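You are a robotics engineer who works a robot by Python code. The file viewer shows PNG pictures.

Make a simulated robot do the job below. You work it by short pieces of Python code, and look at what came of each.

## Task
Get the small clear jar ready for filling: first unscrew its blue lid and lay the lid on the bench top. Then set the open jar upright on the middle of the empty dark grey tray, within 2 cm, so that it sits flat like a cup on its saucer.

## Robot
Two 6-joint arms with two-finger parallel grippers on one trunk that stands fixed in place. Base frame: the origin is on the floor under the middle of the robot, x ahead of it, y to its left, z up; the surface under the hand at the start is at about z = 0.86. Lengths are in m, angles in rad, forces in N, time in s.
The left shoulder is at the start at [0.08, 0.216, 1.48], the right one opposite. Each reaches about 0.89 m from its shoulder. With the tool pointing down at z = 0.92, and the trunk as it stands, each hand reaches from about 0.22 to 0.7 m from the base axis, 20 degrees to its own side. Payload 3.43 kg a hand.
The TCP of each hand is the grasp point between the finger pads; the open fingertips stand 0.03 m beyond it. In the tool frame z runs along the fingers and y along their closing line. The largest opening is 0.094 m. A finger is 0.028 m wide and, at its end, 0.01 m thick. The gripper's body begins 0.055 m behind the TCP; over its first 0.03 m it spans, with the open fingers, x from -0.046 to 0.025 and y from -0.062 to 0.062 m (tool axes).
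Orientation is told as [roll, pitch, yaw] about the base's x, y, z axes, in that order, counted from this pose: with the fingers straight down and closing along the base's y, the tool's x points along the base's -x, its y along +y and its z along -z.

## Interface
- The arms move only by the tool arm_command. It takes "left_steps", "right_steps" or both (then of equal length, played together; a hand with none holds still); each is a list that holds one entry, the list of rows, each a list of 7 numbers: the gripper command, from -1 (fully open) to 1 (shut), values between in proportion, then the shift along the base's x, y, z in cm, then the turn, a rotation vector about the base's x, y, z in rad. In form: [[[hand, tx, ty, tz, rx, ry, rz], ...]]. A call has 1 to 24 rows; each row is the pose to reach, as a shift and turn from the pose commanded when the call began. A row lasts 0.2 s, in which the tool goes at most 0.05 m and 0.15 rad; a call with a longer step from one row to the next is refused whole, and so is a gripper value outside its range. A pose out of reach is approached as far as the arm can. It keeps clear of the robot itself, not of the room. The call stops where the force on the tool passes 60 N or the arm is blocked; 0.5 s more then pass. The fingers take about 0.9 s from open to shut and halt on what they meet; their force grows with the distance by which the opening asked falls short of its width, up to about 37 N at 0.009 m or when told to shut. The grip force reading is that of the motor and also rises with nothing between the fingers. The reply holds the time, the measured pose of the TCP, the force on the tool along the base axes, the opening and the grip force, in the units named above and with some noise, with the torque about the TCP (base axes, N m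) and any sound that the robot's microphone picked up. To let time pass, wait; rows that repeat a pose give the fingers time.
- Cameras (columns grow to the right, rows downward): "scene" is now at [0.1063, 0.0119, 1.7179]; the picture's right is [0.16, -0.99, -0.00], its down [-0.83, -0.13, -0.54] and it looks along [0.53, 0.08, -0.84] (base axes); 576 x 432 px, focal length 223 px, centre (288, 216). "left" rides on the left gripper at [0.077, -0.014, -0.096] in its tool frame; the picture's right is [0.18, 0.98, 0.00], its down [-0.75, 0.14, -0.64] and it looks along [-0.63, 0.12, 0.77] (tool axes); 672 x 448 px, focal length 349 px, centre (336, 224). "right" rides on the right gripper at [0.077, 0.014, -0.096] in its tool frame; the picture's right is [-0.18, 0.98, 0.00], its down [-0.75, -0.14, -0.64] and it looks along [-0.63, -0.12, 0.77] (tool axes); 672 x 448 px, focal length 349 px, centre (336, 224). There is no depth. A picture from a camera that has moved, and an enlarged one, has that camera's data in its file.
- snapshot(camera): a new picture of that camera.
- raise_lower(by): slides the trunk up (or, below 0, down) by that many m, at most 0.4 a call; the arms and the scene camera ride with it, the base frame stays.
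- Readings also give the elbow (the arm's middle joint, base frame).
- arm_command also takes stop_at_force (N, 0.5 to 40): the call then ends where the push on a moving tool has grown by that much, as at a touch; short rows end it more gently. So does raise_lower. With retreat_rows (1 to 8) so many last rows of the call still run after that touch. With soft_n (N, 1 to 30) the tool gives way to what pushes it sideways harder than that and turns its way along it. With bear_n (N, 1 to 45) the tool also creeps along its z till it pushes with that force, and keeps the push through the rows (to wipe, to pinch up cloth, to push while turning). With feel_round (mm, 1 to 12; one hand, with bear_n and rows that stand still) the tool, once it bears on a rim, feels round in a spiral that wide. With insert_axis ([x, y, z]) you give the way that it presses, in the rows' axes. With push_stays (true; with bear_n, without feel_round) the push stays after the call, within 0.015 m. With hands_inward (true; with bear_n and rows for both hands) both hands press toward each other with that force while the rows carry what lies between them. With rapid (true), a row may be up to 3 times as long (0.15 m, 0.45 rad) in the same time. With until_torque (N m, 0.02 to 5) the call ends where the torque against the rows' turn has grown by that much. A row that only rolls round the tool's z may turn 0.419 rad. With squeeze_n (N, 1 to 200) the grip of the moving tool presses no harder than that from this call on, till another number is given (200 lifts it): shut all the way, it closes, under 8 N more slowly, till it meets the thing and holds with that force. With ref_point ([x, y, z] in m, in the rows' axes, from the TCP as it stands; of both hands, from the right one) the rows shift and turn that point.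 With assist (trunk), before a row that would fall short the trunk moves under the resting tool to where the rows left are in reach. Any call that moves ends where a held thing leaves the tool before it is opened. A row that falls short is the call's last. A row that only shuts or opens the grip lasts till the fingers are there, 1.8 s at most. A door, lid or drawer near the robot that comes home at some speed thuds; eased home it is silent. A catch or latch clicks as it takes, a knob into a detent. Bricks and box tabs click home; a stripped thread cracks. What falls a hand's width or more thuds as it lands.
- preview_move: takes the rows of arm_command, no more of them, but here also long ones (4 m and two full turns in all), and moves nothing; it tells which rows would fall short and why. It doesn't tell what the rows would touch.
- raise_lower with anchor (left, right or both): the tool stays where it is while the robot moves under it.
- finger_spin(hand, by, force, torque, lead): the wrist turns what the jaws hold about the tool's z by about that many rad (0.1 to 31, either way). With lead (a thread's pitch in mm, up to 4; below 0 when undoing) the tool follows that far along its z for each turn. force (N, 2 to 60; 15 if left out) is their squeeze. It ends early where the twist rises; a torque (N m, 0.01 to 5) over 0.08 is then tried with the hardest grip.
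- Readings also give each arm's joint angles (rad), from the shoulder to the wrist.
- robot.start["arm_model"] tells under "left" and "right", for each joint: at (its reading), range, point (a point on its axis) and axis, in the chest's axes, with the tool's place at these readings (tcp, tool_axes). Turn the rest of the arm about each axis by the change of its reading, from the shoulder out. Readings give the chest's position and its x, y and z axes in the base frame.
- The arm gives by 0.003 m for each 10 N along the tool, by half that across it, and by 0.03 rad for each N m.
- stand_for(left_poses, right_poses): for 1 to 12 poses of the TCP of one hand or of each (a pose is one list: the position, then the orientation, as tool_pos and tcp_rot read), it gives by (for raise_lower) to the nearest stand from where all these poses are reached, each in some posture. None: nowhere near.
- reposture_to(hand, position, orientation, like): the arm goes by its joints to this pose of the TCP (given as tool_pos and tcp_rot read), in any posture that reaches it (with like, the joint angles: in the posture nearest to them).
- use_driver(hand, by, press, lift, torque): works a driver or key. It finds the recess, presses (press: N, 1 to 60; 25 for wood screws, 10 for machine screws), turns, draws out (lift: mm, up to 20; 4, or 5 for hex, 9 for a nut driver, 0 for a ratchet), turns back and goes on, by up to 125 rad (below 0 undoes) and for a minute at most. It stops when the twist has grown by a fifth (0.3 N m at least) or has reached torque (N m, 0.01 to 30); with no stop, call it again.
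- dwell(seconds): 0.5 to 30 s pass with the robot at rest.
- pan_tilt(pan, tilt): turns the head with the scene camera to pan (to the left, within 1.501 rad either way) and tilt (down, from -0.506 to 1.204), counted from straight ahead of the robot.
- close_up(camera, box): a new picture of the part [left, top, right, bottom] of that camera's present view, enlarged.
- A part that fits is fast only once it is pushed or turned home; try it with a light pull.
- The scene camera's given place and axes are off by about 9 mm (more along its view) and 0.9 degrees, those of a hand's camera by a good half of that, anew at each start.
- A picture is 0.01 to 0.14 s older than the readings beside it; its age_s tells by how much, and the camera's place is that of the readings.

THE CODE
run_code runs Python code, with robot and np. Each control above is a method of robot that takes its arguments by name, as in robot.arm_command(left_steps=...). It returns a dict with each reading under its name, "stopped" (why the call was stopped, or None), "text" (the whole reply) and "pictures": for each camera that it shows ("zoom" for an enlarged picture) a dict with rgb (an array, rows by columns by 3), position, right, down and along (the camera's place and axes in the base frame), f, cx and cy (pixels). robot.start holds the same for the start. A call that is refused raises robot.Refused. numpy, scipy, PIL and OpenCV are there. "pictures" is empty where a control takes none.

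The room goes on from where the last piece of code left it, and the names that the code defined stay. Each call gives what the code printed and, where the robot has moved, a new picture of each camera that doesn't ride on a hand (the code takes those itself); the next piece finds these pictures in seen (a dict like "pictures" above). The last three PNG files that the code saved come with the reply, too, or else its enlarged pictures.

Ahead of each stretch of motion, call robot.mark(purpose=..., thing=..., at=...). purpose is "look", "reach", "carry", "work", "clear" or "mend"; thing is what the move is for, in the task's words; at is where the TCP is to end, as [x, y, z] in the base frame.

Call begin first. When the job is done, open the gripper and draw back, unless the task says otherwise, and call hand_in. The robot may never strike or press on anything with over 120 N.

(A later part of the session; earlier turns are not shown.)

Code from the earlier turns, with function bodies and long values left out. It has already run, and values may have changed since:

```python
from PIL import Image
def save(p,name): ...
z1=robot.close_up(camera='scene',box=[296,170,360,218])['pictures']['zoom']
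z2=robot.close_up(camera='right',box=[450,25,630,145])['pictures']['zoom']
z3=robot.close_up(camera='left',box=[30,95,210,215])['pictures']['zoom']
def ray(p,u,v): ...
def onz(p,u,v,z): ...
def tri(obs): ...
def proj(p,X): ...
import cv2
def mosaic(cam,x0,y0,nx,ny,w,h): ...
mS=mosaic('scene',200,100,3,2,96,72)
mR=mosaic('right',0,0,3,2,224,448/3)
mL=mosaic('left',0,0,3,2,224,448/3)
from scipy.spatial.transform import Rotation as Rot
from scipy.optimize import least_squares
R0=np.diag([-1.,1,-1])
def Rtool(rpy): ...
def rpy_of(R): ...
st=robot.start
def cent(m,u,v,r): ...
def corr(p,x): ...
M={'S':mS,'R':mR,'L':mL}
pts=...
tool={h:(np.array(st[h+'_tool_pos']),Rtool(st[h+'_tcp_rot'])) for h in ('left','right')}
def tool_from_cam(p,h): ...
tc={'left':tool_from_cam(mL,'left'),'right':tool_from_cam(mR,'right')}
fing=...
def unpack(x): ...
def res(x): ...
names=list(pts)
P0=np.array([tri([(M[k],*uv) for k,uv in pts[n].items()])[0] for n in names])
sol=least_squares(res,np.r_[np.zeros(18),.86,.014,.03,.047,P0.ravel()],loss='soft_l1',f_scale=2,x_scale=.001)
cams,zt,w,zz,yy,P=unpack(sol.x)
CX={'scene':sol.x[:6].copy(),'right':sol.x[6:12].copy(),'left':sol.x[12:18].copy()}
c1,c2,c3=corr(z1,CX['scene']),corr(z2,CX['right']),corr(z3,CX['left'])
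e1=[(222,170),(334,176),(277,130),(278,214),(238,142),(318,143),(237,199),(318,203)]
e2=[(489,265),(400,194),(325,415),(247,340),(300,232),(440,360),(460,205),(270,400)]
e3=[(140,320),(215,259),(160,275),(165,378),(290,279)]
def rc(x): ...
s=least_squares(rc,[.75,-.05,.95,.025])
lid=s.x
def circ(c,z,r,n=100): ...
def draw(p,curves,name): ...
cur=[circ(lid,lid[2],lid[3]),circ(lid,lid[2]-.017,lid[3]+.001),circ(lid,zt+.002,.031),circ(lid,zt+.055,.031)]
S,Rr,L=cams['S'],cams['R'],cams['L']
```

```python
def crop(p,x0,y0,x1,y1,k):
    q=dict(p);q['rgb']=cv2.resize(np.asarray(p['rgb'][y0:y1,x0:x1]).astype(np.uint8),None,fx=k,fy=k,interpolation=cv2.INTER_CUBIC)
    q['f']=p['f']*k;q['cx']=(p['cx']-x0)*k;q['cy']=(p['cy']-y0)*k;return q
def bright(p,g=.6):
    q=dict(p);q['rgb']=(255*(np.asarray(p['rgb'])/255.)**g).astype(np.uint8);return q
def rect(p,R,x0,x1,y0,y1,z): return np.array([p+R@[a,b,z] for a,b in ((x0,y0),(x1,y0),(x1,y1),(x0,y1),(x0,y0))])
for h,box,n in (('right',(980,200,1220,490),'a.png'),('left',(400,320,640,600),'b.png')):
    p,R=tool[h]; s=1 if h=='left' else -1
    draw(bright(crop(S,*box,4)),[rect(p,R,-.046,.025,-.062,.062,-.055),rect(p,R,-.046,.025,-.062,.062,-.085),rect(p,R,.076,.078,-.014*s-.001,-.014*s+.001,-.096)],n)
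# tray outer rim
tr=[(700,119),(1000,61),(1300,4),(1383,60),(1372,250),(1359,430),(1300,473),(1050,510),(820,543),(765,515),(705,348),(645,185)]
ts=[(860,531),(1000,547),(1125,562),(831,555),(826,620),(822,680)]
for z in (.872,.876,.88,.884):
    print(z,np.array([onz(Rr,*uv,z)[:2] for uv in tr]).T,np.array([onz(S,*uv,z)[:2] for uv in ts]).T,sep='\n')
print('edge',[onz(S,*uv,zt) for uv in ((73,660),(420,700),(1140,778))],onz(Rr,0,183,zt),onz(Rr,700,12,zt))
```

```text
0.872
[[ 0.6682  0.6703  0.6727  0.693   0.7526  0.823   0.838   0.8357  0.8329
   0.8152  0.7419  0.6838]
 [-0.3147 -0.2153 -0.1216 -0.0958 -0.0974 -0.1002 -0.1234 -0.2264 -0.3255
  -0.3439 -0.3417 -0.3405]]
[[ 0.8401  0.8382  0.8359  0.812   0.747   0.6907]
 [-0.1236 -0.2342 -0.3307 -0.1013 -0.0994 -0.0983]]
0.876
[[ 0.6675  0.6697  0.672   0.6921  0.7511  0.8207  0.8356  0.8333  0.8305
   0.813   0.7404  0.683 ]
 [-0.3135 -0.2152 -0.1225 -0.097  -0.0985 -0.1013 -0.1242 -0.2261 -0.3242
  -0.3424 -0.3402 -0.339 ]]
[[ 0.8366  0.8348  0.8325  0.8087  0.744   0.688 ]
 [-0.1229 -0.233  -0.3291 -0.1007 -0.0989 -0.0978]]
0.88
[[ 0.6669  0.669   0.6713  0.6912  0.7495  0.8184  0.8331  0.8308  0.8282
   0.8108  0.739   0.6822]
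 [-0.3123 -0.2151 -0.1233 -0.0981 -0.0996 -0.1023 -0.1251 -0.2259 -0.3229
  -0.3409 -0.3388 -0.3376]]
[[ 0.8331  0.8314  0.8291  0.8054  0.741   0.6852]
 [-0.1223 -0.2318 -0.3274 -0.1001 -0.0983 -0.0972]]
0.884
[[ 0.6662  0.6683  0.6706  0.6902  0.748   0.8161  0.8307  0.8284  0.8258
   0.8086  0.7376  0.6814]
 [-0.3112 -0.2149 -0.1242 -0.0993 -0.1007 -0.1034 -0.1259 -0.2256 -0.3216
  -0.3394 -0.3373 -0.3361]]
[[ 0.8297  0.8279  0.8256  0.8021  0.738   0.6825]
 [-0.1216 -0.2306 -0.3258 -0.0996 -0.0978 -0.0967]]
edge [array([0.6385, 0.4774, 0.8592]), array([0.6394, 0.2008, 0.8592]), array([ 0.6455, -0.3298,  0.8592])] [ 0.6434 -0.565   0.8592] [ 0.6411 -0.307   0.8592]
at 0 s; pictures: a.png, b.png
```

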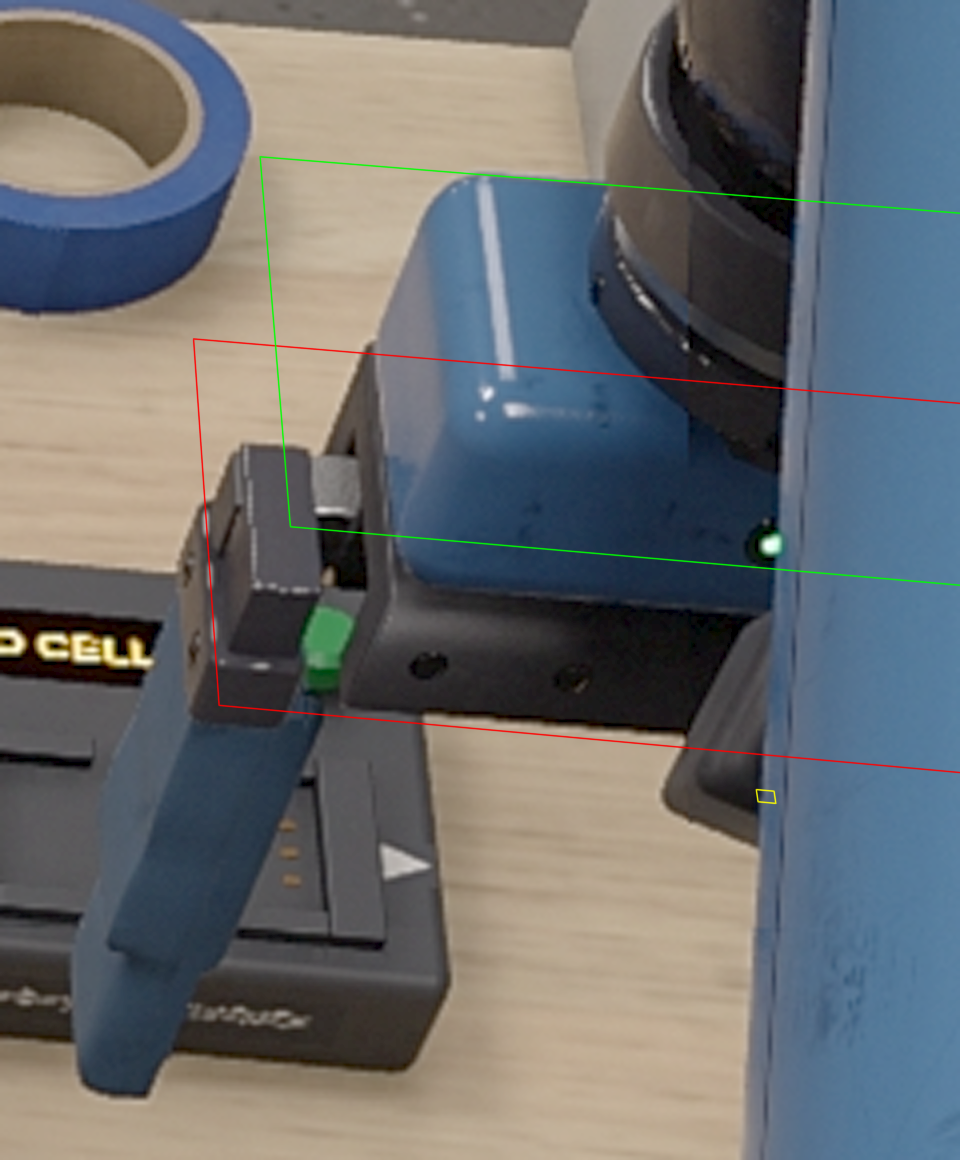

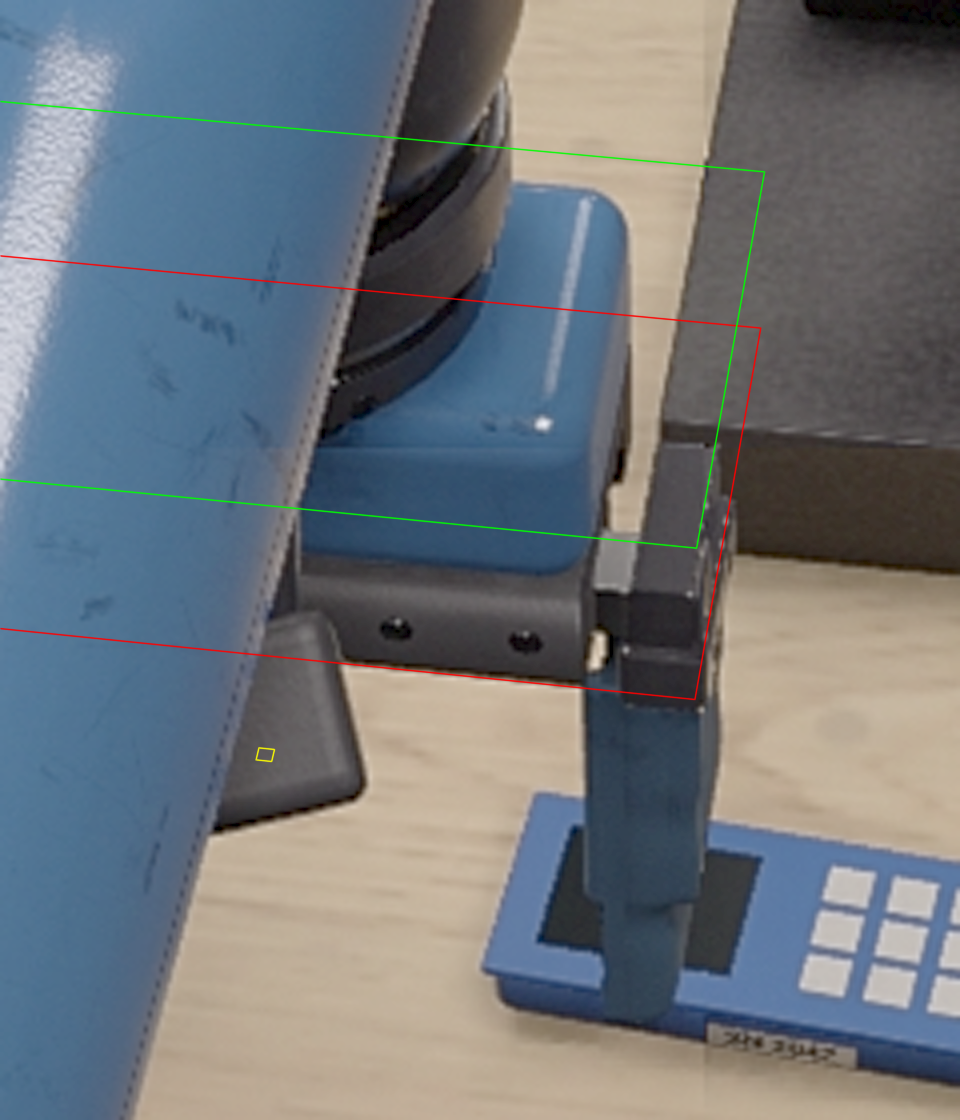

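```python
JAR=np.array([.7596,-.040]);TRAY=np.array([.7496,-.219]);ZT=.859
def ortho(p,z,x0=.6,x1=1.0,y0=-.5,y1=.45,k=1500):
    xs=x1-(np.arange(int((x1-x0)*k))+.5)/k; ys=y1-(np.arange(int((y1-y0)*k))+.5)/k
    X,Y=np.meshgrid(xs,ys,indexing='ij');uv=proj(p,np.stack([X,Y,np.full_like(X,z)],-1)).astype(np.float32)-.5
    im=cv2.remap(np.asarray(p['rgb']).astype(np.uint8),uv[...,0],uv[...,1],cv2.INTER_LINEAR)
    for x in np.arange(np.ceil(x0*20)/20,x1,.05):
        v=int((x1-x)*k);cv2.line(im,(0,v),(im.shape[1],v),(255,255,0),1);cv2.putText(im,'%.2f'%x,(2,v-2),0,.45,(255,0,0),1)
    for y in np.arange(np.ceil(y0*20)/20,y1,.05):
        u=int((y1-y)*k);cv2.line(im,(u,0),(u,im.shape[0]),(255,255,0),1);cv2.putText(im,'%.2f'%y,(u+2,12),0,.45,(255,0,0),1)
    return im
Image.fromarray(ortho(L,.862,x1=.95,y0=-.15)).save('a.png')
def Rside(head,th): return Rtool([0,-(np.pi/2-th),head])
def Rdown(yaw): return Rtool([0,0,yaw])
TH=np.radians(27);HEAD=np.arctan2(JAR[1]+.2156,JAR[0]-.08);OFF=.016
Rg=Rside(HEAD,TH);print(Rg,HEAD)
G=np.r_[JAR,.899]-OFF*Rg[:,2];print(G)
cmd={h:[tool[h][0].copy(),R0.copy()] for h in tool}
def row(h,g,p,R): return [float(g),*map(float,(np.array(p)-cmd[h][0])*100),*map(float,Rot.from_matrix(R@cmd[h][1].T).as_rotvec())]
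dz=np.array([0,0,.13]);U=np.array([.67,-.04])
GU=np.r_[U,.924]-OFF*Rg[:,2]
rr=[row('right',-1,G-.08*Rg[:,2]+dz,Rg),row('right',-1,G+dz,Rg),row('right',-.3,GU+dz,Rg)]
ll=[row('left',-1,np.array([.69,.12,1.03])+dz,Rdown(-1.5)),row('left',-1,np.array([.70,.10,1.04])+dz,Rdown(-2.9)),row('left',-1,np.r_[U,1.04]+dz,Rdown(-3.2))]
for yaw in np.linspace(-3.25,2.45,12):
    rr.append(rr[-1]);ll.append(row('left',-.2,np.r_[U,.992]+dz,Rdown(yaw)))
print(robot.preview_move(left_steps=[ll],right_steps=[rr])['text'])
print(robot.stand_for(left_poses=[[.705,.205,.893,0,0,1.57],[.67,-.04,.992,0,0,0],[.67,-.04,1.04,0,0,0]],right_poses=[[*G,*rpy_of(Rg)],[*GU,*rpy_of(Rg)]])['text'])
```

```text
[[-0.4396 -0.2502  0.8627]
 [-0.1136  0.9682  0.2229]
 [-0.891   0.     -0.454 ]] 0.25285686917228795
[ 0.7458 -0.0436  0.9063]
left hand would fall short: row 3, 4, 5 (row 3: joint 6 at its end (1 is at the shoulder); short by 0.013 m and 0.454 rad; another posture of the arm reaches the last pose; with assist the robot looks for a place from which the rows are in reach)
by: None
at 0 s; pictures: scene, a.png
```

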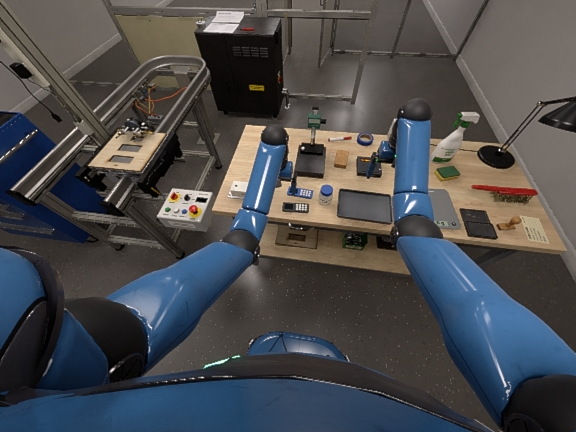

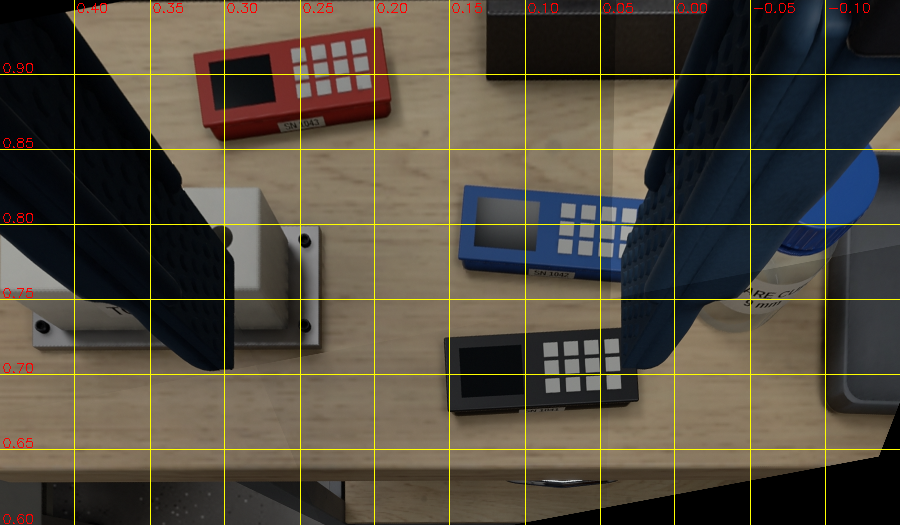

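```python
AM=robot.start['arm_model']
def fk(h,q):
    m=AM[h];R=np.eye(3);t=np.zeros(3);P=[]
    for i in range(7):
        a=np.array(m['axis'][i]);c=np.array(m['point'][i]);P.append(R@c+t)
        Ri=Rot.from_rotvec(a*(q[i]-m['at'][i])).as_matrix()
        t=R@(c-Ri@c)+t;R=R@Ri
    return R@np.array(m['tcp'])+t,R@np.array(m['tool_axes']).T,np.array(P)
def ik(h,p,R,cz,q0=None):
    m=AM[h];idx=[0,1,3,4,5,6];q0=np.array(m['at'] if q0 is None else q0,float);rg=np.array(m['range'])[idx]
    def f(x):
        q=q0.copy();q[idx]=x;a,b,_=fk(h,q)
        return np.r_[a+[.0005,0,cz]-p,.3*Rot.from_matrix(b@R.T).as_rotvec()]
    s=least_squares(f,np.clip(q0[idx],rg[:,0]+1e-4,rg[:,1]-1e-4),bounds=(rg[:,0],rg[:,1]))
    q=q0.copy();q[idx]=s.x;return q,round(float(np.linalg.norm(s.fun)),4)
def rowy(g,p,yaw): return [float(g),*map(float,(np.array(p)-cmd['left'][0])*100),0.,0.,float(yaw)]
ll=[rowy(-1,np.array([.69,.12,1.03])+dz,-1.5),rowy(-1,np.array([.70,.10,1.04])+dz,-2.9),rowy(-1,np.r_[U,1.04]+dz,-3.2)]
for yaw in np.linspace(-3.25,2.45,12): ll.append(rowy(-.2,np.r_[U,.992]+dz,yaw))
print(robot.preview_move(left_steps=[ll],right_steps=[rr])['text'])
for p in ([.685,.2,.893,0,0,1.57],[.705,.2,.893,0,0,1.57],[.685,-.03,.893,0,0,1.57],[.67,-.04,.992,0,0,0],[.67,-.04,1.04,0,0,0],[.65,-.04,.992,0,0,0],[.65,-.04,1.04,0,0,0]):
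    print(p,robot.stand_for(left_poses=[p])['text'],ik('left',np.array(p[:3]),Rtool(p[3:]),1.35))
for p in (G,GU,G-.08*Rg[:,2]): print(robot.stand_for(right_poses=[[*p,*rpy_of(Rg)]])['text'],ik('right',p,Rg,1.35))
```

```text
every row is in reach
[0.685, 0.2, 0.893, 0, 0, 1.57] by: -0.2 (array([-0.0259,  0.8035,  0.    ,  0.7975,  0.    , -1.6012,  1.596 ]), 0.0)
[0.705, 0.2, 0.893, 0, 0, 1.57] by: -0.3 (array([-0.0251,  0.9257,  0.    ,  0.5594,  0.    , -1.4853,  1.5952]), 0.0)
[0.685, -0.03, 0.893, 0, 0, 1.57] by: None (array([-0.3858,  1.0975,  0.    ,  0.2178,  0.0001, -1.2916,  1.9559]), 0.0135)
[0.67, -0.04, 0.992, 0, 0, 0] by: -0.2 (array([-0.4091,  0.9917,  0.    ,  0.7389,  0.0001, -1.7308,  0.4091]), 0.0)
[0.67, -0.04, 1.04, 0, 0, 0] by: -0.2 (array([-0.409 ,  1.0176,  0.    ,  0.8376,  0.0001, -1.8554,  0.4091]), 0.0)
[0.65, -0.04, 0.992, 0, 0, 0] by: -0.2 (array([-0.4218,  0.9041,  0.    ,  0.9134,  0.0001, -1.8178,  0.4218]), 0.0)
[0.65, -0.04, 1.04, 0, 0, 0] by: -0.1 (array([-0.4218,  0.9411,  0.    ,  0.9928,  0.0001, -1.9341,  0.4218]), 0.0)
by: -0.3 (array([-0.2529,  0.4389,  0.    ,  1.1266, -0.0001, -0.4663,  0.0001]), 0.0)
by: -0.1 (array([-0.3065,  0.1761,  0.    ,  1.5869, -0.0773, -0.6659,  0.0853]), 0.0)
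by: -0.2 (array([-0.2529,  0.2205,  0.    ,  1.563 , -0.    , -0.6844,  0.0001]), 0.0)
at 0 s; pictures: scene
```

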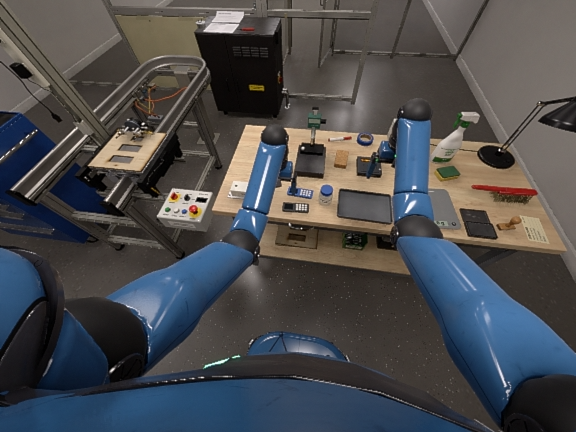

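```python
def show(r,hs=('left','right')):
    print('t',r['time'],'stopped',r['stopped'],'chest',r.get('chest position'))
    for h in hs: print(h,*[f"{k}={np.round(r[h+'_'+k],4)}" for k in ('tool_pos','tcp_rot','contact_force','ft_torque','width','grip_force','joint angles')])
    for l in r['text'].split('\n'):
        if not l.startswith(('left_','right_','time','trunk','chest','head')): print('  >',l)
def ease(n,a=.3):
    t=np.linspace(0,1,1001);v=np.minimum(1,np.minimum(t,1-t)/a);v=np.sin(v*np.pi/2);s=np.cumsum(v);s/=s[-1]
    return np.interp(np.arange(1,n+1)/n,t,s)
def bez(P,s):
    P=[np.array(p,float) for p in P]
    while len(P)>1: P=[a+(b-a)*s for a,b in zip(P,P[1:])]
    return P[0]
def path(h,ctrl,R1,n,g0,g1=None,rv=None,a=.3):
    p0,Rs=cmd[h];g1=g0 if g1 is None else g1
    if rv is None: rv=Rot.from_matrix(R1@Rs.T).as_rotvec()
    rv=np.array(rv,float)
    return [[float(g0+(g1-g0)*s),*map(float,(bez([p0,*ctrl],s)-p0)*100),*map(float,rv*s)] for s in ease(n,a)]
def maxstep(rows):
    a=np.vstack([np.zeros(7),rows]);d=np.diff(a,axis=0);return np.linalg.norm(d[:,1:4],axis=1).max().round(2),np.linalg.norm(d[:,4:],axis=1).max().round(3)
def go(left=None,right=None,**kw):
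    a={}
    if left: a['left_steps']=[left]
    if right: a['right_steps']=[right]
    r=robot.arm_command(**a,**kw)
    for h,rows in (('left',left),('right',right)):
        if not rows: continue
        if r['stopped'] is None:
            cmd[h]=[cmd[h][0]+np.array(rows[-1][1:4])/100,Rot.from_rotvec(rows[-1][4:]).as_matrix()@cmd[h][1]]
        else: cmd[h]=[np.array(r[h+'_tool_pos']),Rtool(r[h+'_tcp_rot'])]
    show(r);return r
PRE=G-.07*Rg[:,2]
robot.mark(purpose='reach',thing='small clear jar',at=[float(v) for v in G])
r=robot.raise_lower(by=-.15);show(r)
for h in cmd: cmd[h][0]=cmd[h][0]+[0,0,-.15]
print(cmd)
rr=path('right',[PRE-.045*Rg[:,2],PRE],Rg,11,-1);print(maxstep(rr))
pv=robot.preview_move(right_steps=[rr])['text'];print(pv)
if pv.startswith('every'):
    r=go(right=rr)
    r1=robot.snapshot(camera='right')['pictures']['right'];save(r1,'a.png')
    s1=robot.close_up(camera='scene',box=[270,110,430,230])['pictures']['zoom'];save(s1,'b.png')
```

```text
t 2.4 stopped None chest [0.0007, 0.0007, 1.3303]
left tool_pos=[0.6229 0.1411 0.9534] tcp_rot=[ 0.001 -0.001  0.   ] contact_force=[-0.3  0.3  0.5] ft_torque=[-0.01  0.02  0.  ] width=0.0939 grip_force=0.1 joint angles=[-0.136  0.632  0.     1.372  0.    -2.004  0.136]
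right tool_pos=[ 0.6824 -0.2162  1.0134] tcp_rot=[ 0.001  0.001 -0.001] contact_force=[-0.1  0.  -0.8] ft_torque=[0.   0.   0.03] width=0.0939 grip_force=0.0 joint angles=[ 0.     0.855  0.     1.14   0.    -1.995  0.   ]
{'left': [array([0.6225, 0.1412, 0.9537]), array([[-1.,  0.,  0.],
       [ 0.,  1.,  0.],
       [ 0.,  0., -1.]])], 'right': [array([ 0.683, -0.215,  1.012]), array([[-1.,  0.,  0.],
       [ 0.,  1.,  0.],
       [ 0.,  0., -1.]])]}
(np.float64(2.91), np.float64(0.131))
every row is in reach
t 4.8 stopped None chest [0.001, 0.0006, 1.3302]
left tool_pos=[0.6216 0.14   0.9532] tcp_rot=[ 0.001 -0.001  0.   ] contact_force=[0.  0.  0.3] ft_torque=[ 0.01  0.01 -0.02] width=0.0939 grip_force=0.0 joint angles=[-0.136  0.63   0.     1.374  0.    -2.004  0.136]
right tool_pos=[ 0.6851 -0.0612  0.9372] tcp_rot=[ 0.004 -1.096  0.253] contact_force=[ 0.5 -1.1 -0.5] ft_torque=[ 0.01 -0.03 -0.02] width=0.0939 grip_force=0.2 joint angles=[-0.25   0.246  0.     1.578  0.007 -0.724 -0.007]
  > right joints allow a turn about the tool's z of: [2.967, -2.967]
at 5 s; pictures: scene, a.png, b.png
```

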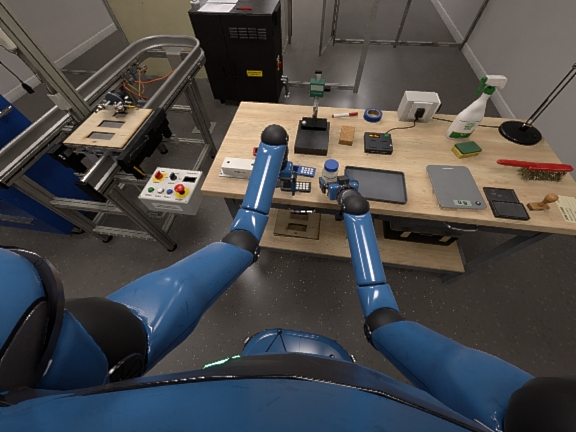

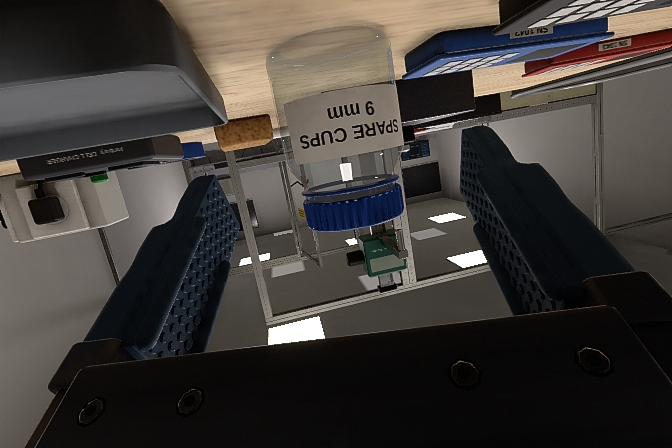

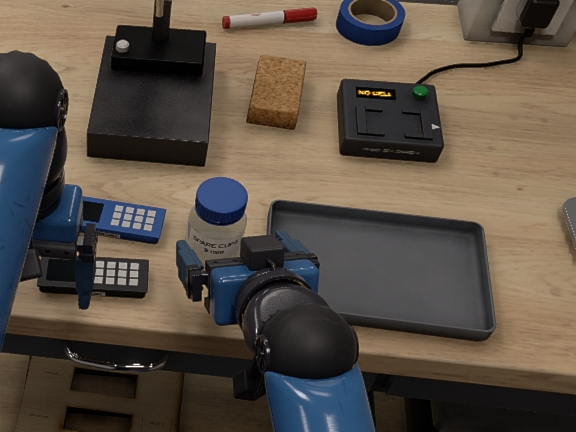

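```python
r1z=robot.close_up(camera='right',box=[170,10,506,234+20])['pictures']['zoom']
c=corr(r1z,CX['right'])
cur=[circ(lid,lid[2],lid[3]),circ(lid,lid[2]-.017,lid[3]+.001),circ(lid,zt+.002,.031),circ(lid,zt+.055,.0315)]
draw(bright(crop(c,0,0,c['rgb'].shape[1],c['rgb'].shape[0],2),.8),cur,'a.png')
s1z=robot.close_up(camera='scene',box=[296,150,392,222])['pictures']['zoom'];cs=corr(s1z,CX['scene'])
p,R=np.array(r['right_tool_pos']),Rtool(r['right_tcp_rot'])
draw(bright(crop(cs,0,0,576,432,2)),[rect(p,R,-.046,.025,-.016,.016,-.055),rect(p,R,-.046,.025,-.016,.016,-.075),rect(p,R,.076,.078,.013,.015,-.096),circ(lid,lid[2],lid[3])],'b.png')
print(cmd['right'][0],p,fk('right',r['right_joint angles'])[0]+[0,0,1.33],c['position'])
def rrect(c,hx,hy,z,a=0):
    return np.array([[c[0]+sx*hx*np.cos(a)-sy*hy*np.sin(a),c[1]+sx*hx*np.sin(a)+sy*hy*np.cos(a),z] for sx,sy in ((1,1),(1,-1),(-1,-1),(-1,1),(1,1))])
draw(crop(corr(s1,CX['scene']),0,0,576,432,2),[rrect(TRAY,.081,.12,.881,-.024),circ(lid,lid[2],lid[3])],'c.png')
```

```text
[ 0.6854 -0.0592  0.938 ] [ 0.6851 -0.0612  0.9372] [ 0.6836 -0.0604  0.9386] [ 0.5697 -0.0781  0.9088]
at 5 s; pictures: a.png, b.png, c.png
```

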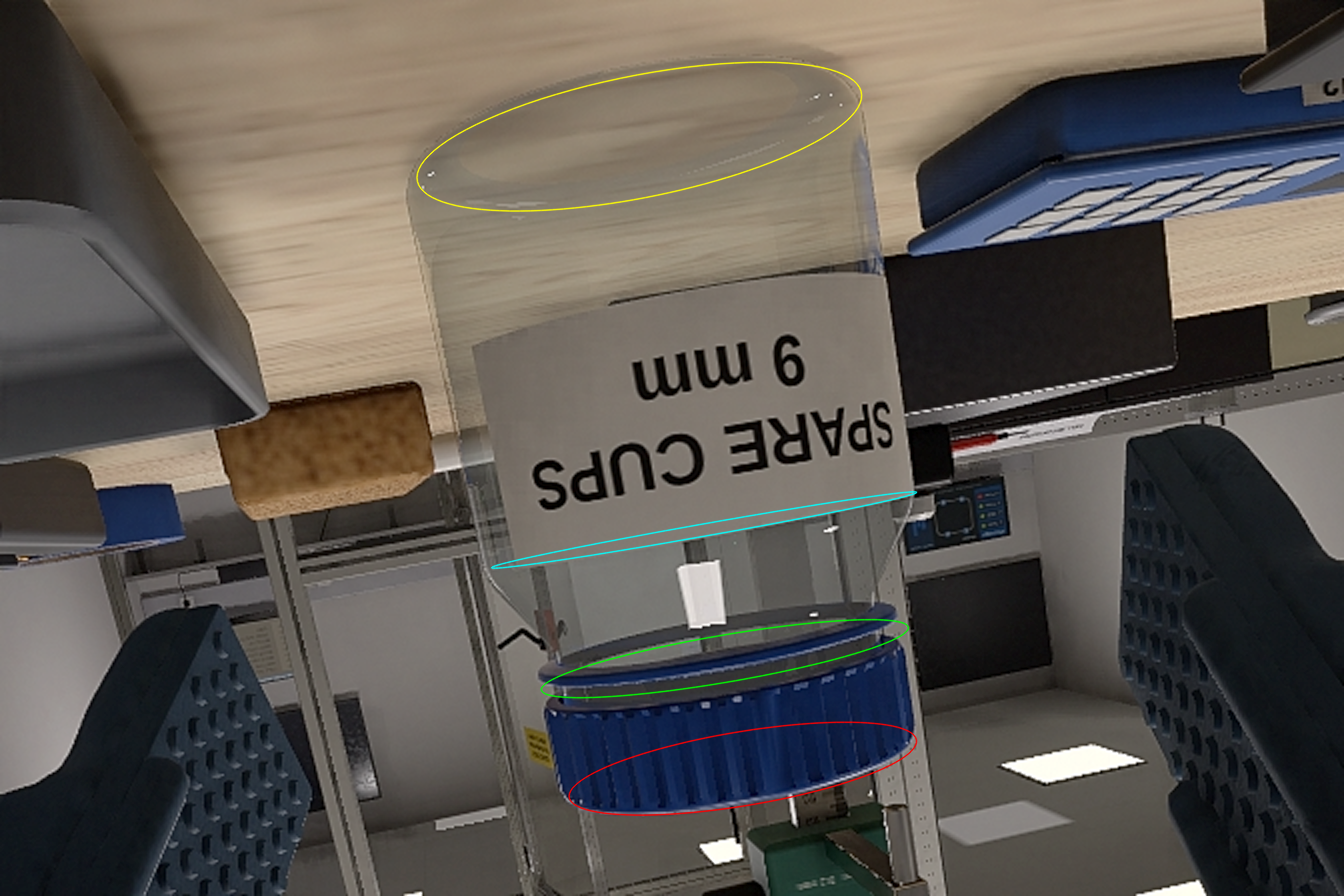

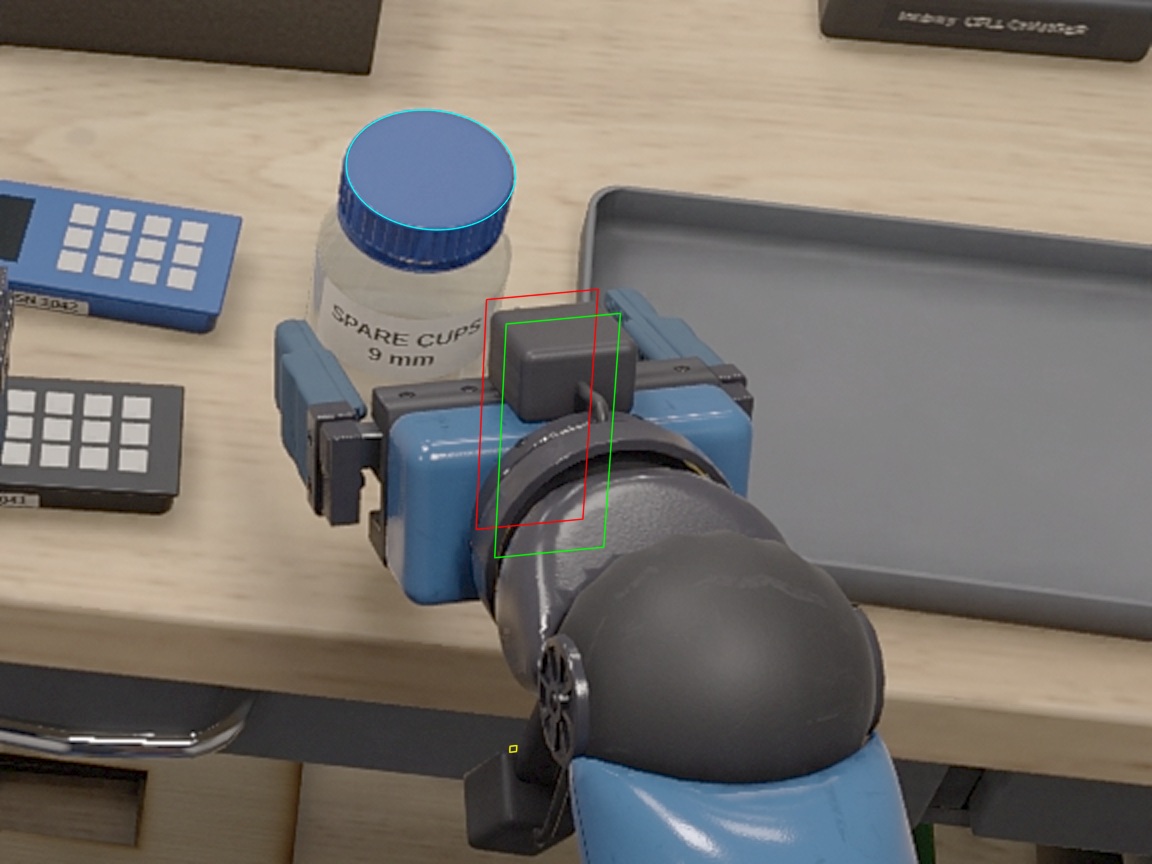

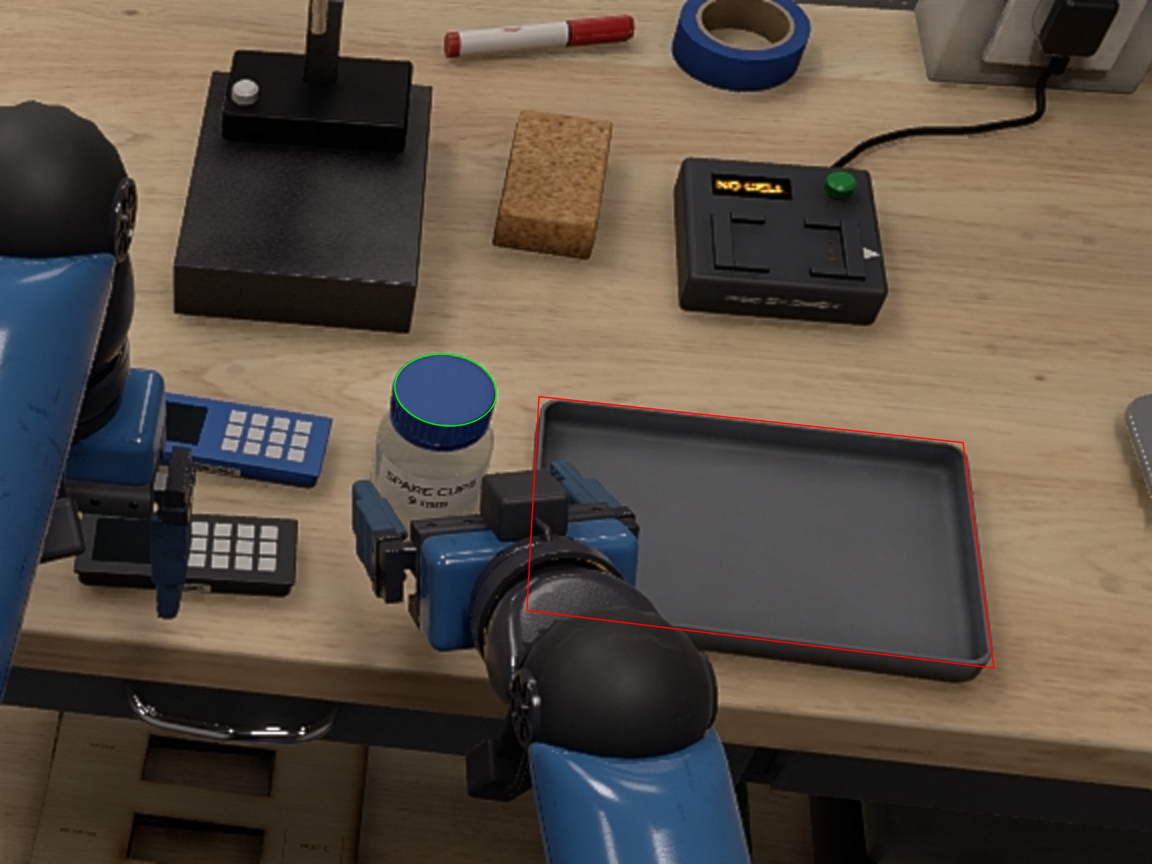

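```python
cmd['right'][0]=cmd['right'][0]+[-.0007,-.0009,.0003]
cmd['left'][0]=np.array([.6223,.1409,.9537])
JAR=np.array([.7596,-.0403]);TH=np.radians(28);Rg=Rside(HEAD,TH);ZG=.901
G=np.r_[JAR,ZG]-OFF*Rg[:,2]
robot.mark(purpose='reach',thing='small clear jar',at=[float(v) for v in G])
r=go(right=path('right',[G],Rg,8,-1),stop_at_force=6)
if r['stopped'] is None:
    r=go(right=[[1.,0,0,0,0,0,0]])
r2=robot.snapshot(camera='right')['pictures']['right']
cur=[circ(JAR,lid[2],lid[3]),circ(JAR,.936,lid[3]+.001),circ(JAR,zt+.002,.032),circ(JAR,zt+.055,.032)]
draw(bright(crop(corr(r2,CX['right']),0,0,672,448,2),.8),cur,'a.png')
s2=robot.close_up(camera='scene',box=[290,140,386,212])['pictures']['zoom'];draw(bright(crop(corr(s2,CX['scene']),0,0,576,432,2),.8),cur[:1],'b.png')
```

```text
t 8.1 stopped None chest [0.0011, 0.0008, 1.3302]
left tool_pos=[0.6217 0.1401 0.9531] tcp_rot=[ 0.001 -0.001  0.   ] contact_force=[-0.3  0.6 -0.1] ft_torque=[-0.01 -0.02  0.  ] width=0.0939 grip_force=0.0 joint angles=[-0.136  0.63   0.     1.374  0.    -2.004  0.136]
right tool_pos=[ 0.7467 -0.0426  0.9083] tcp_rot=[ 0.007 -1.083  0.248] contact_force=[ 0.9 -0.4  0.8] ft_torque=[0.   0.01 0.03] width=0.0939 grip_force=0.0 joint angles=[-0.251  0.442  0.     1.203  0.007 -0.56  -0.005]
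  > right joints allow a turn about the tool's z of: [2.967, -2.967]
t 9.6 stopped None chest [0.0006, 0.0007, 1.3303]
left tool_pos=[0.6214 0.1401 0.9533] tcp_rot=[ 0.001 -0.001  0.   ] contact_force=[-0.1  0.8  0.4] ft_torque=[0.   0.03 0.01] width=0.0939 grip_force=0.0 joint angles=[-0.136  0.63   0.     1.374  0.    -2.004  0.136]
right tool_pos=[ 0.7459 -0.0436  0.9104] tcp_rot=[ 0.005 -1.084  0.248] contact_force=[0.1 0.4 1.8] ft_torque=[ 0.01  0.01 -0.02] width=0.0629 grip_force=36.5 joint angles=[-0.251  0.44   0.     1.206  0.007 -0.562 -0.005]
  > right joints allow a turn about the tool's z of: [2.967, -2.967]
at 10 s; pictures: scene, a.png, b.png
```

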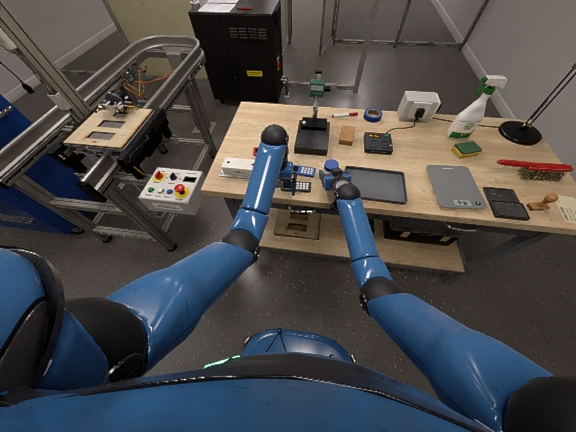

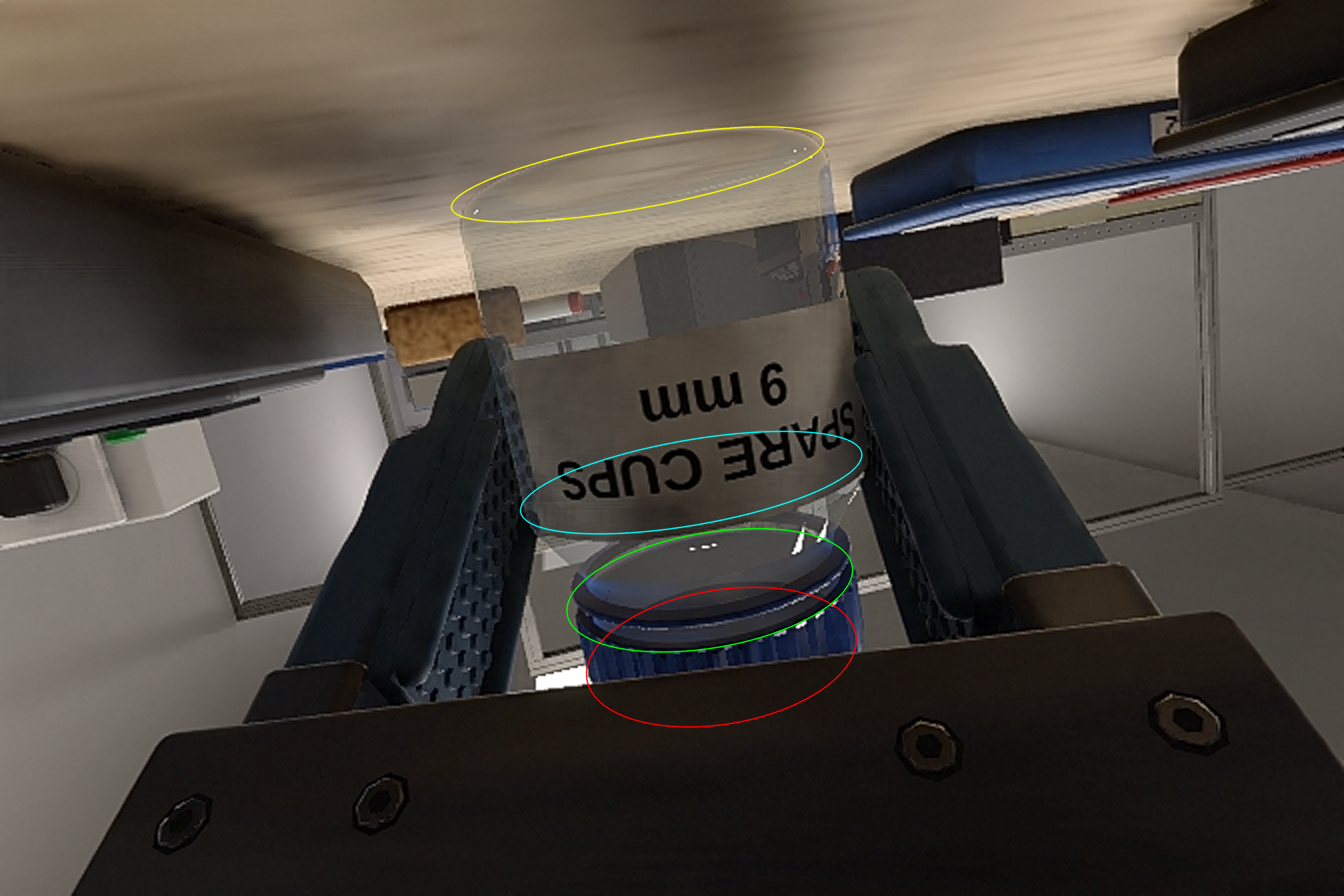

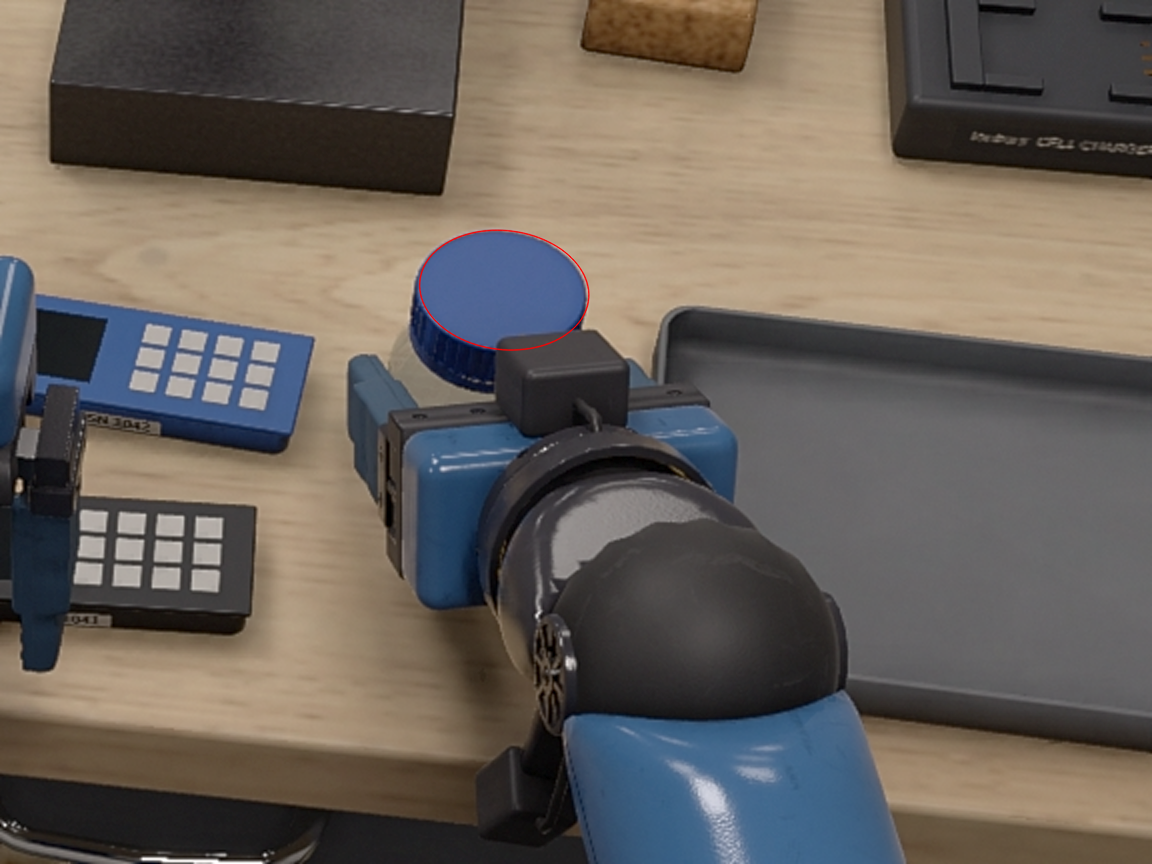

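```python
def boxes(h,w):
    s=1 if h=='left' else -1;a=w/2
    B=[(-.025,.025,-.043,.043,-.106,-.055),(-.046,-.02,-.016,.016,-.10,-.062),(-.036,.036,-.036,.036,-.2,-.106),(.062,.105,-.014*s-.02,-.014*s+.02,-.135,-.082)]
    for y0,y1,y2 in ((a,a+.01,a+.015),(-a,-a-.01,-a-.015)):
        B+=[(-.014,.014,min(y0,y1),max(y0,y1),0,.03),(-.017,.017,min(y0,y2),max(y0,y2),-.075,0)]
    return np.array(B)
def bpts(B):
    o=[]
    for b in B:
        g=np.meshgrid(*[np.linspace(b[2*i],b[2*i+1],max(2,int((b[2*i+1]-b[2*i])/.005)+1)) for i in range(3)]);o.append(np.stack([x.ravel() for x in g],1))
    return np.vstack(o)
def bdist(P,B):
    return min(np.linalg.norm(np.maximum(0,np.maximum(b[::2]-P,P-b[1::2])),axis=1).min() for b in B)
def clear(pl,Rl,wl,pr,Rr_,wr):
    P=pl+bpts(boxes('left',wl))@Rl.T
    d=bdist((P-pr)@Rr_,boxes('right',wr))
    c=pr+OFF*Rr_[:,2];top=c[2]+.049
    dj=np.hypot(np.maximum(0,np.linalg.norm(P[:,:2]-c[:2],axis=1)-.028),np.maximum(0,P[:,2]-top)).min()
    return round(d,4),round(dj,4)
def pose(h,row): return cmd[h][0]+np.array(row[1:4])/100,Rot.from_rotvec(row[4:]).as_matrix()@cmd[h][1]
U=np.array([.67,-.04]);LIFT=.025
GU=np.r_[U,ZG+LIFT]-OFF*Rg[:,2]
rr=path('right',[G+[-.005,0,LIFT],GU],Rg,12,1);rr+= [rr[-1]]*12
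HOV=np.r_[U,1.025]
ll=path('left',[[.70,.14,1.0],[.705,.05,1.055],HOV],None,24,-1,-.6,rv=[0,0,-3.2])
for x,s in zip(ll,ease(24,.1)): x[6]=float(-3.2*s)
print(maxstep(ll),maxstep(rr))
q=r['left_joint angles']
for a,b in zip(ll,rr):
    pl,Rl=pose('left',a);q,e=ik('left',pl,Rl,1.33,q)
    print(pl,q[[3,5,6]],e,clear(pl,Rl,(1-a[0])*.047,*pose('right',b),.063))
print(robot.preview_move(left_steps=[ll],right_steps=[rr])['text'])
print([clear(np.r_[U,.968+LIFT],Rdown(y),.055,GU,Rg,.063)[0] for y in np.linspace(-3.2,2.5,20)])
```

```text
(np.float64(1.38), np.float64(0.144)) (np.float64(1.4), np.float64(0.0))
[0.6237 0.1409 0.9545] [ 1.3668 -2.002   0.0904] 0.0 (np.float64(0.0993), np.float64(0.1418))
[0.6276 0.1407 0.9569] [ 1.3504 -1.999  -0.0282] 0.0 (np.float64(0.0989), np.float64(0.1426))
[0.6336 0.1401 0.9608] [ 1.3245 -1.9943 -0.1718] 0.0 (np.float64(0.0983), np.float64(0.1422))
[0.6411 0.1387 0.966 ] [ 1.2911 -1.9883 -0.3149] 0.0 (np.float64(0.097), np.float64(0.1396))
[0.6493 0.1361 0.9723] [ 1.2527 -1.9814 -0.4561] 0.0 (np.float64(0.095), np.float64(0.1351))
[0.6576 0.1321 0.9792] [ 1.2119 -1.9742 -0.5952] 0.0 (np.float64(0.0924), np.float64(0.1292))
[0.6654 0.1267 0.9865] [ 1.1712 -1.967  -0.7318] 0.0 (np.float64(0.0898), np.float64(0.1223))
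[0.6721 0.1201 0.9936] [ 1.1328 -1.9603 -0.8664] 0.0 (np.float64(0.0878), np.float64(0.1146))
[0.6777 0.1125 1.0004] [ 1.0972 -1.9542 -0.9991] 0.0 (np.float64(0.0849), np.float64(0.1064))
[0.6823 0.1038 1.0068] [ 1.0644 -1.9485 -1.1302] 0.0 (np.float64(0.0813), np.float64(0.0979))
[0.6859 0.0942 1.0127] [ 1.0343 -1.9431 -1.2598] 0.0 (np.float64(0.0793), np.float64(0.0913))
[0.6884 0.0837 1.018 ] [ 1.0068 -1.938  -1.3879] 0.0 (np.float64(0.078), np.float64(0.0867))
[0.6901 0.0725 1.0227] [ 0.982  -1.933  -1.5148] 0.0 (np.float64(0.0759), np.float64(0.0825))
[0.6907 0.0607 1.0267] [ 0.9595 -1.9279 -1.6404] 0.0 (np.float64(0.0732), np.float64(0.0684))
[0.6905 0.0482 1.0298] [ 0.9393 -1.9226 -1.765 ] 0.0 (np.float64(0.07), np.float64(0.0547))
[0.6895 0.0352 1.0321] [ 0.9211 -1.9168 -1.8887] 0.0 (np.float64(0.0662), np.float64(0.0422))
[0.6875 0.0218 1.0333] [ 0.9046 -1.9104 -2.0114] 0.0 (np.float64(0.0617), np.float64(0.0327))
[0.6848 0.0082 1.0335] [ 0.8899 -1.9032 -2.1337] 0.0 (np.float64(0.0568), np.float64(0.0285))
[ 0.6816 -0.0049  1.0326] [ 0.8771 -1.8953 -2.2566] 0.0 (np.float64(0.0519), np.float64(0.0276))
[ 0.6782 -0.0166  1.0309] [ 0.8664 -1.8871 -2.3813] 0.0 (np.float64(0.0478), np.float64(0.0259))
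[ 0.675  -0.0265  1.0289] [ 0.8577 -1.8795 -2.509 ] 0.0 (np.float64(0.0424), np.float64(0.0239))
[ 0.6723 -0.0339  1.0269] [ 0.8513 -1.8731 -2.6398] 0.0 (np.float64(0.0345), np.float64(0.0223))
[ 0.6706 -0.0385  1.0255] [ 0.8474 -1.8689 -2.749 ] 0.0 (np.float64(0.0292), np.float64(0.0221))
[ 0.67  -0.04   1.025] [ 0.8461 -1.8675 -2.7908] 0.0 (np.float64(0.0268), np.float64(0.0222))
every row is in reach
[np.float64(0.004), np.float64(0.0089), np.float64(0.0044), np.float64(0.0052), np.float64(0.0036), np.float64(0.0015), np.float64(0.0035), np.float64(0.0021), np.float64(0.0019), np.float64(0.0051), np.float64(0.0044), np.float64(0.0065), np.float64(0.0066), np.float64(0.0043), np.float64(0.0051), np.float64(0.002), np.float64(0.0021), np.float64(0.0036), np.float64(0.0015), np.float64(0.0035)]
at 10 s; pictures: scene
```

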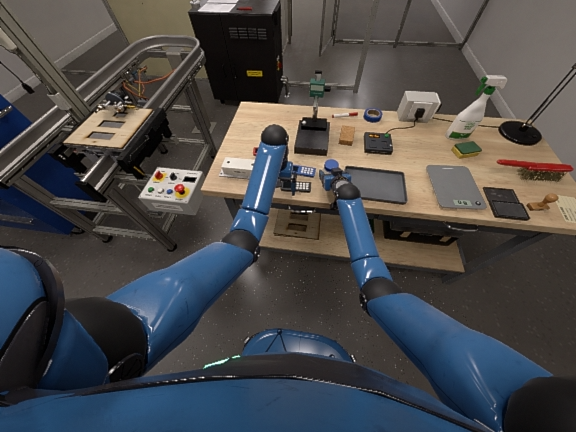

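```python
robot.mark(purpose='reach',thing='blue lid',at=[float(U[0]),float(U[1]),.993])
r=go(left=ll,right=rr)
l3=robot.snapshot(camera='left')['pictures']['left']
r3=robot.snapshot(camera='right')['pictures']['right']
cur=[circ(U,lid[2]+LIFT,lid[3]),circ(U,.936+LIFT,lid[3]+.001),circ(U,zt+.002+LIFT,.032),circ(U,zt+.055+LIFT,.032)]
draw(bright(crop(corr(l3,CX['left']),0,0,672,448,2),.7),cur,'a.png')
draw(bright(crop(corr(r3,CX['right']),0,0,672,448,2),.8),cur,'c.png')
s3=robot.close_up(camera='scene',box=[285,130,405,220])['pictures']['zoom'];draw(bright(crop(corr(s3,CX['scene']),0,0,576,432,2),.8),cur[:1],'b.png')
```

```text
t 14.8 stopped None chest [0.001, 0.0007, 1.3303]
left tool_pos=[ 0.6705 -0.0405  1.0258] tcp_rot=[-0.003  0.001  3.086] contact_force=[0.3 0.4 0.8] ft_torque=[-0.02 -0.02  0.  ] width=0.0767 grip_force=0.1 joint angles=[-0.412  1.021  0.     0.845 -0.003 -1.868 -2.787]
right tool_pos=[ 0.6552 -0.0436  0.9335] tcp_rot=[ 0.007 -1.081  0.249] contact_force=[-0.8  0.3 -0.4] ft_torque=[0.   0.06 0.  ] width=0.0615 grip_force=36.4 joint angles=[-0.305  0.188  0.     1.653 -0.065 -0.761  0.073]
  > left joints allow a turn about the tool's z of: [0.175, -5.76]
  > right joints allow a turn about the tool's z of: [2.793, -2.967]
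at 15 s; pictures: scene, a.png, c.png, b.png
```

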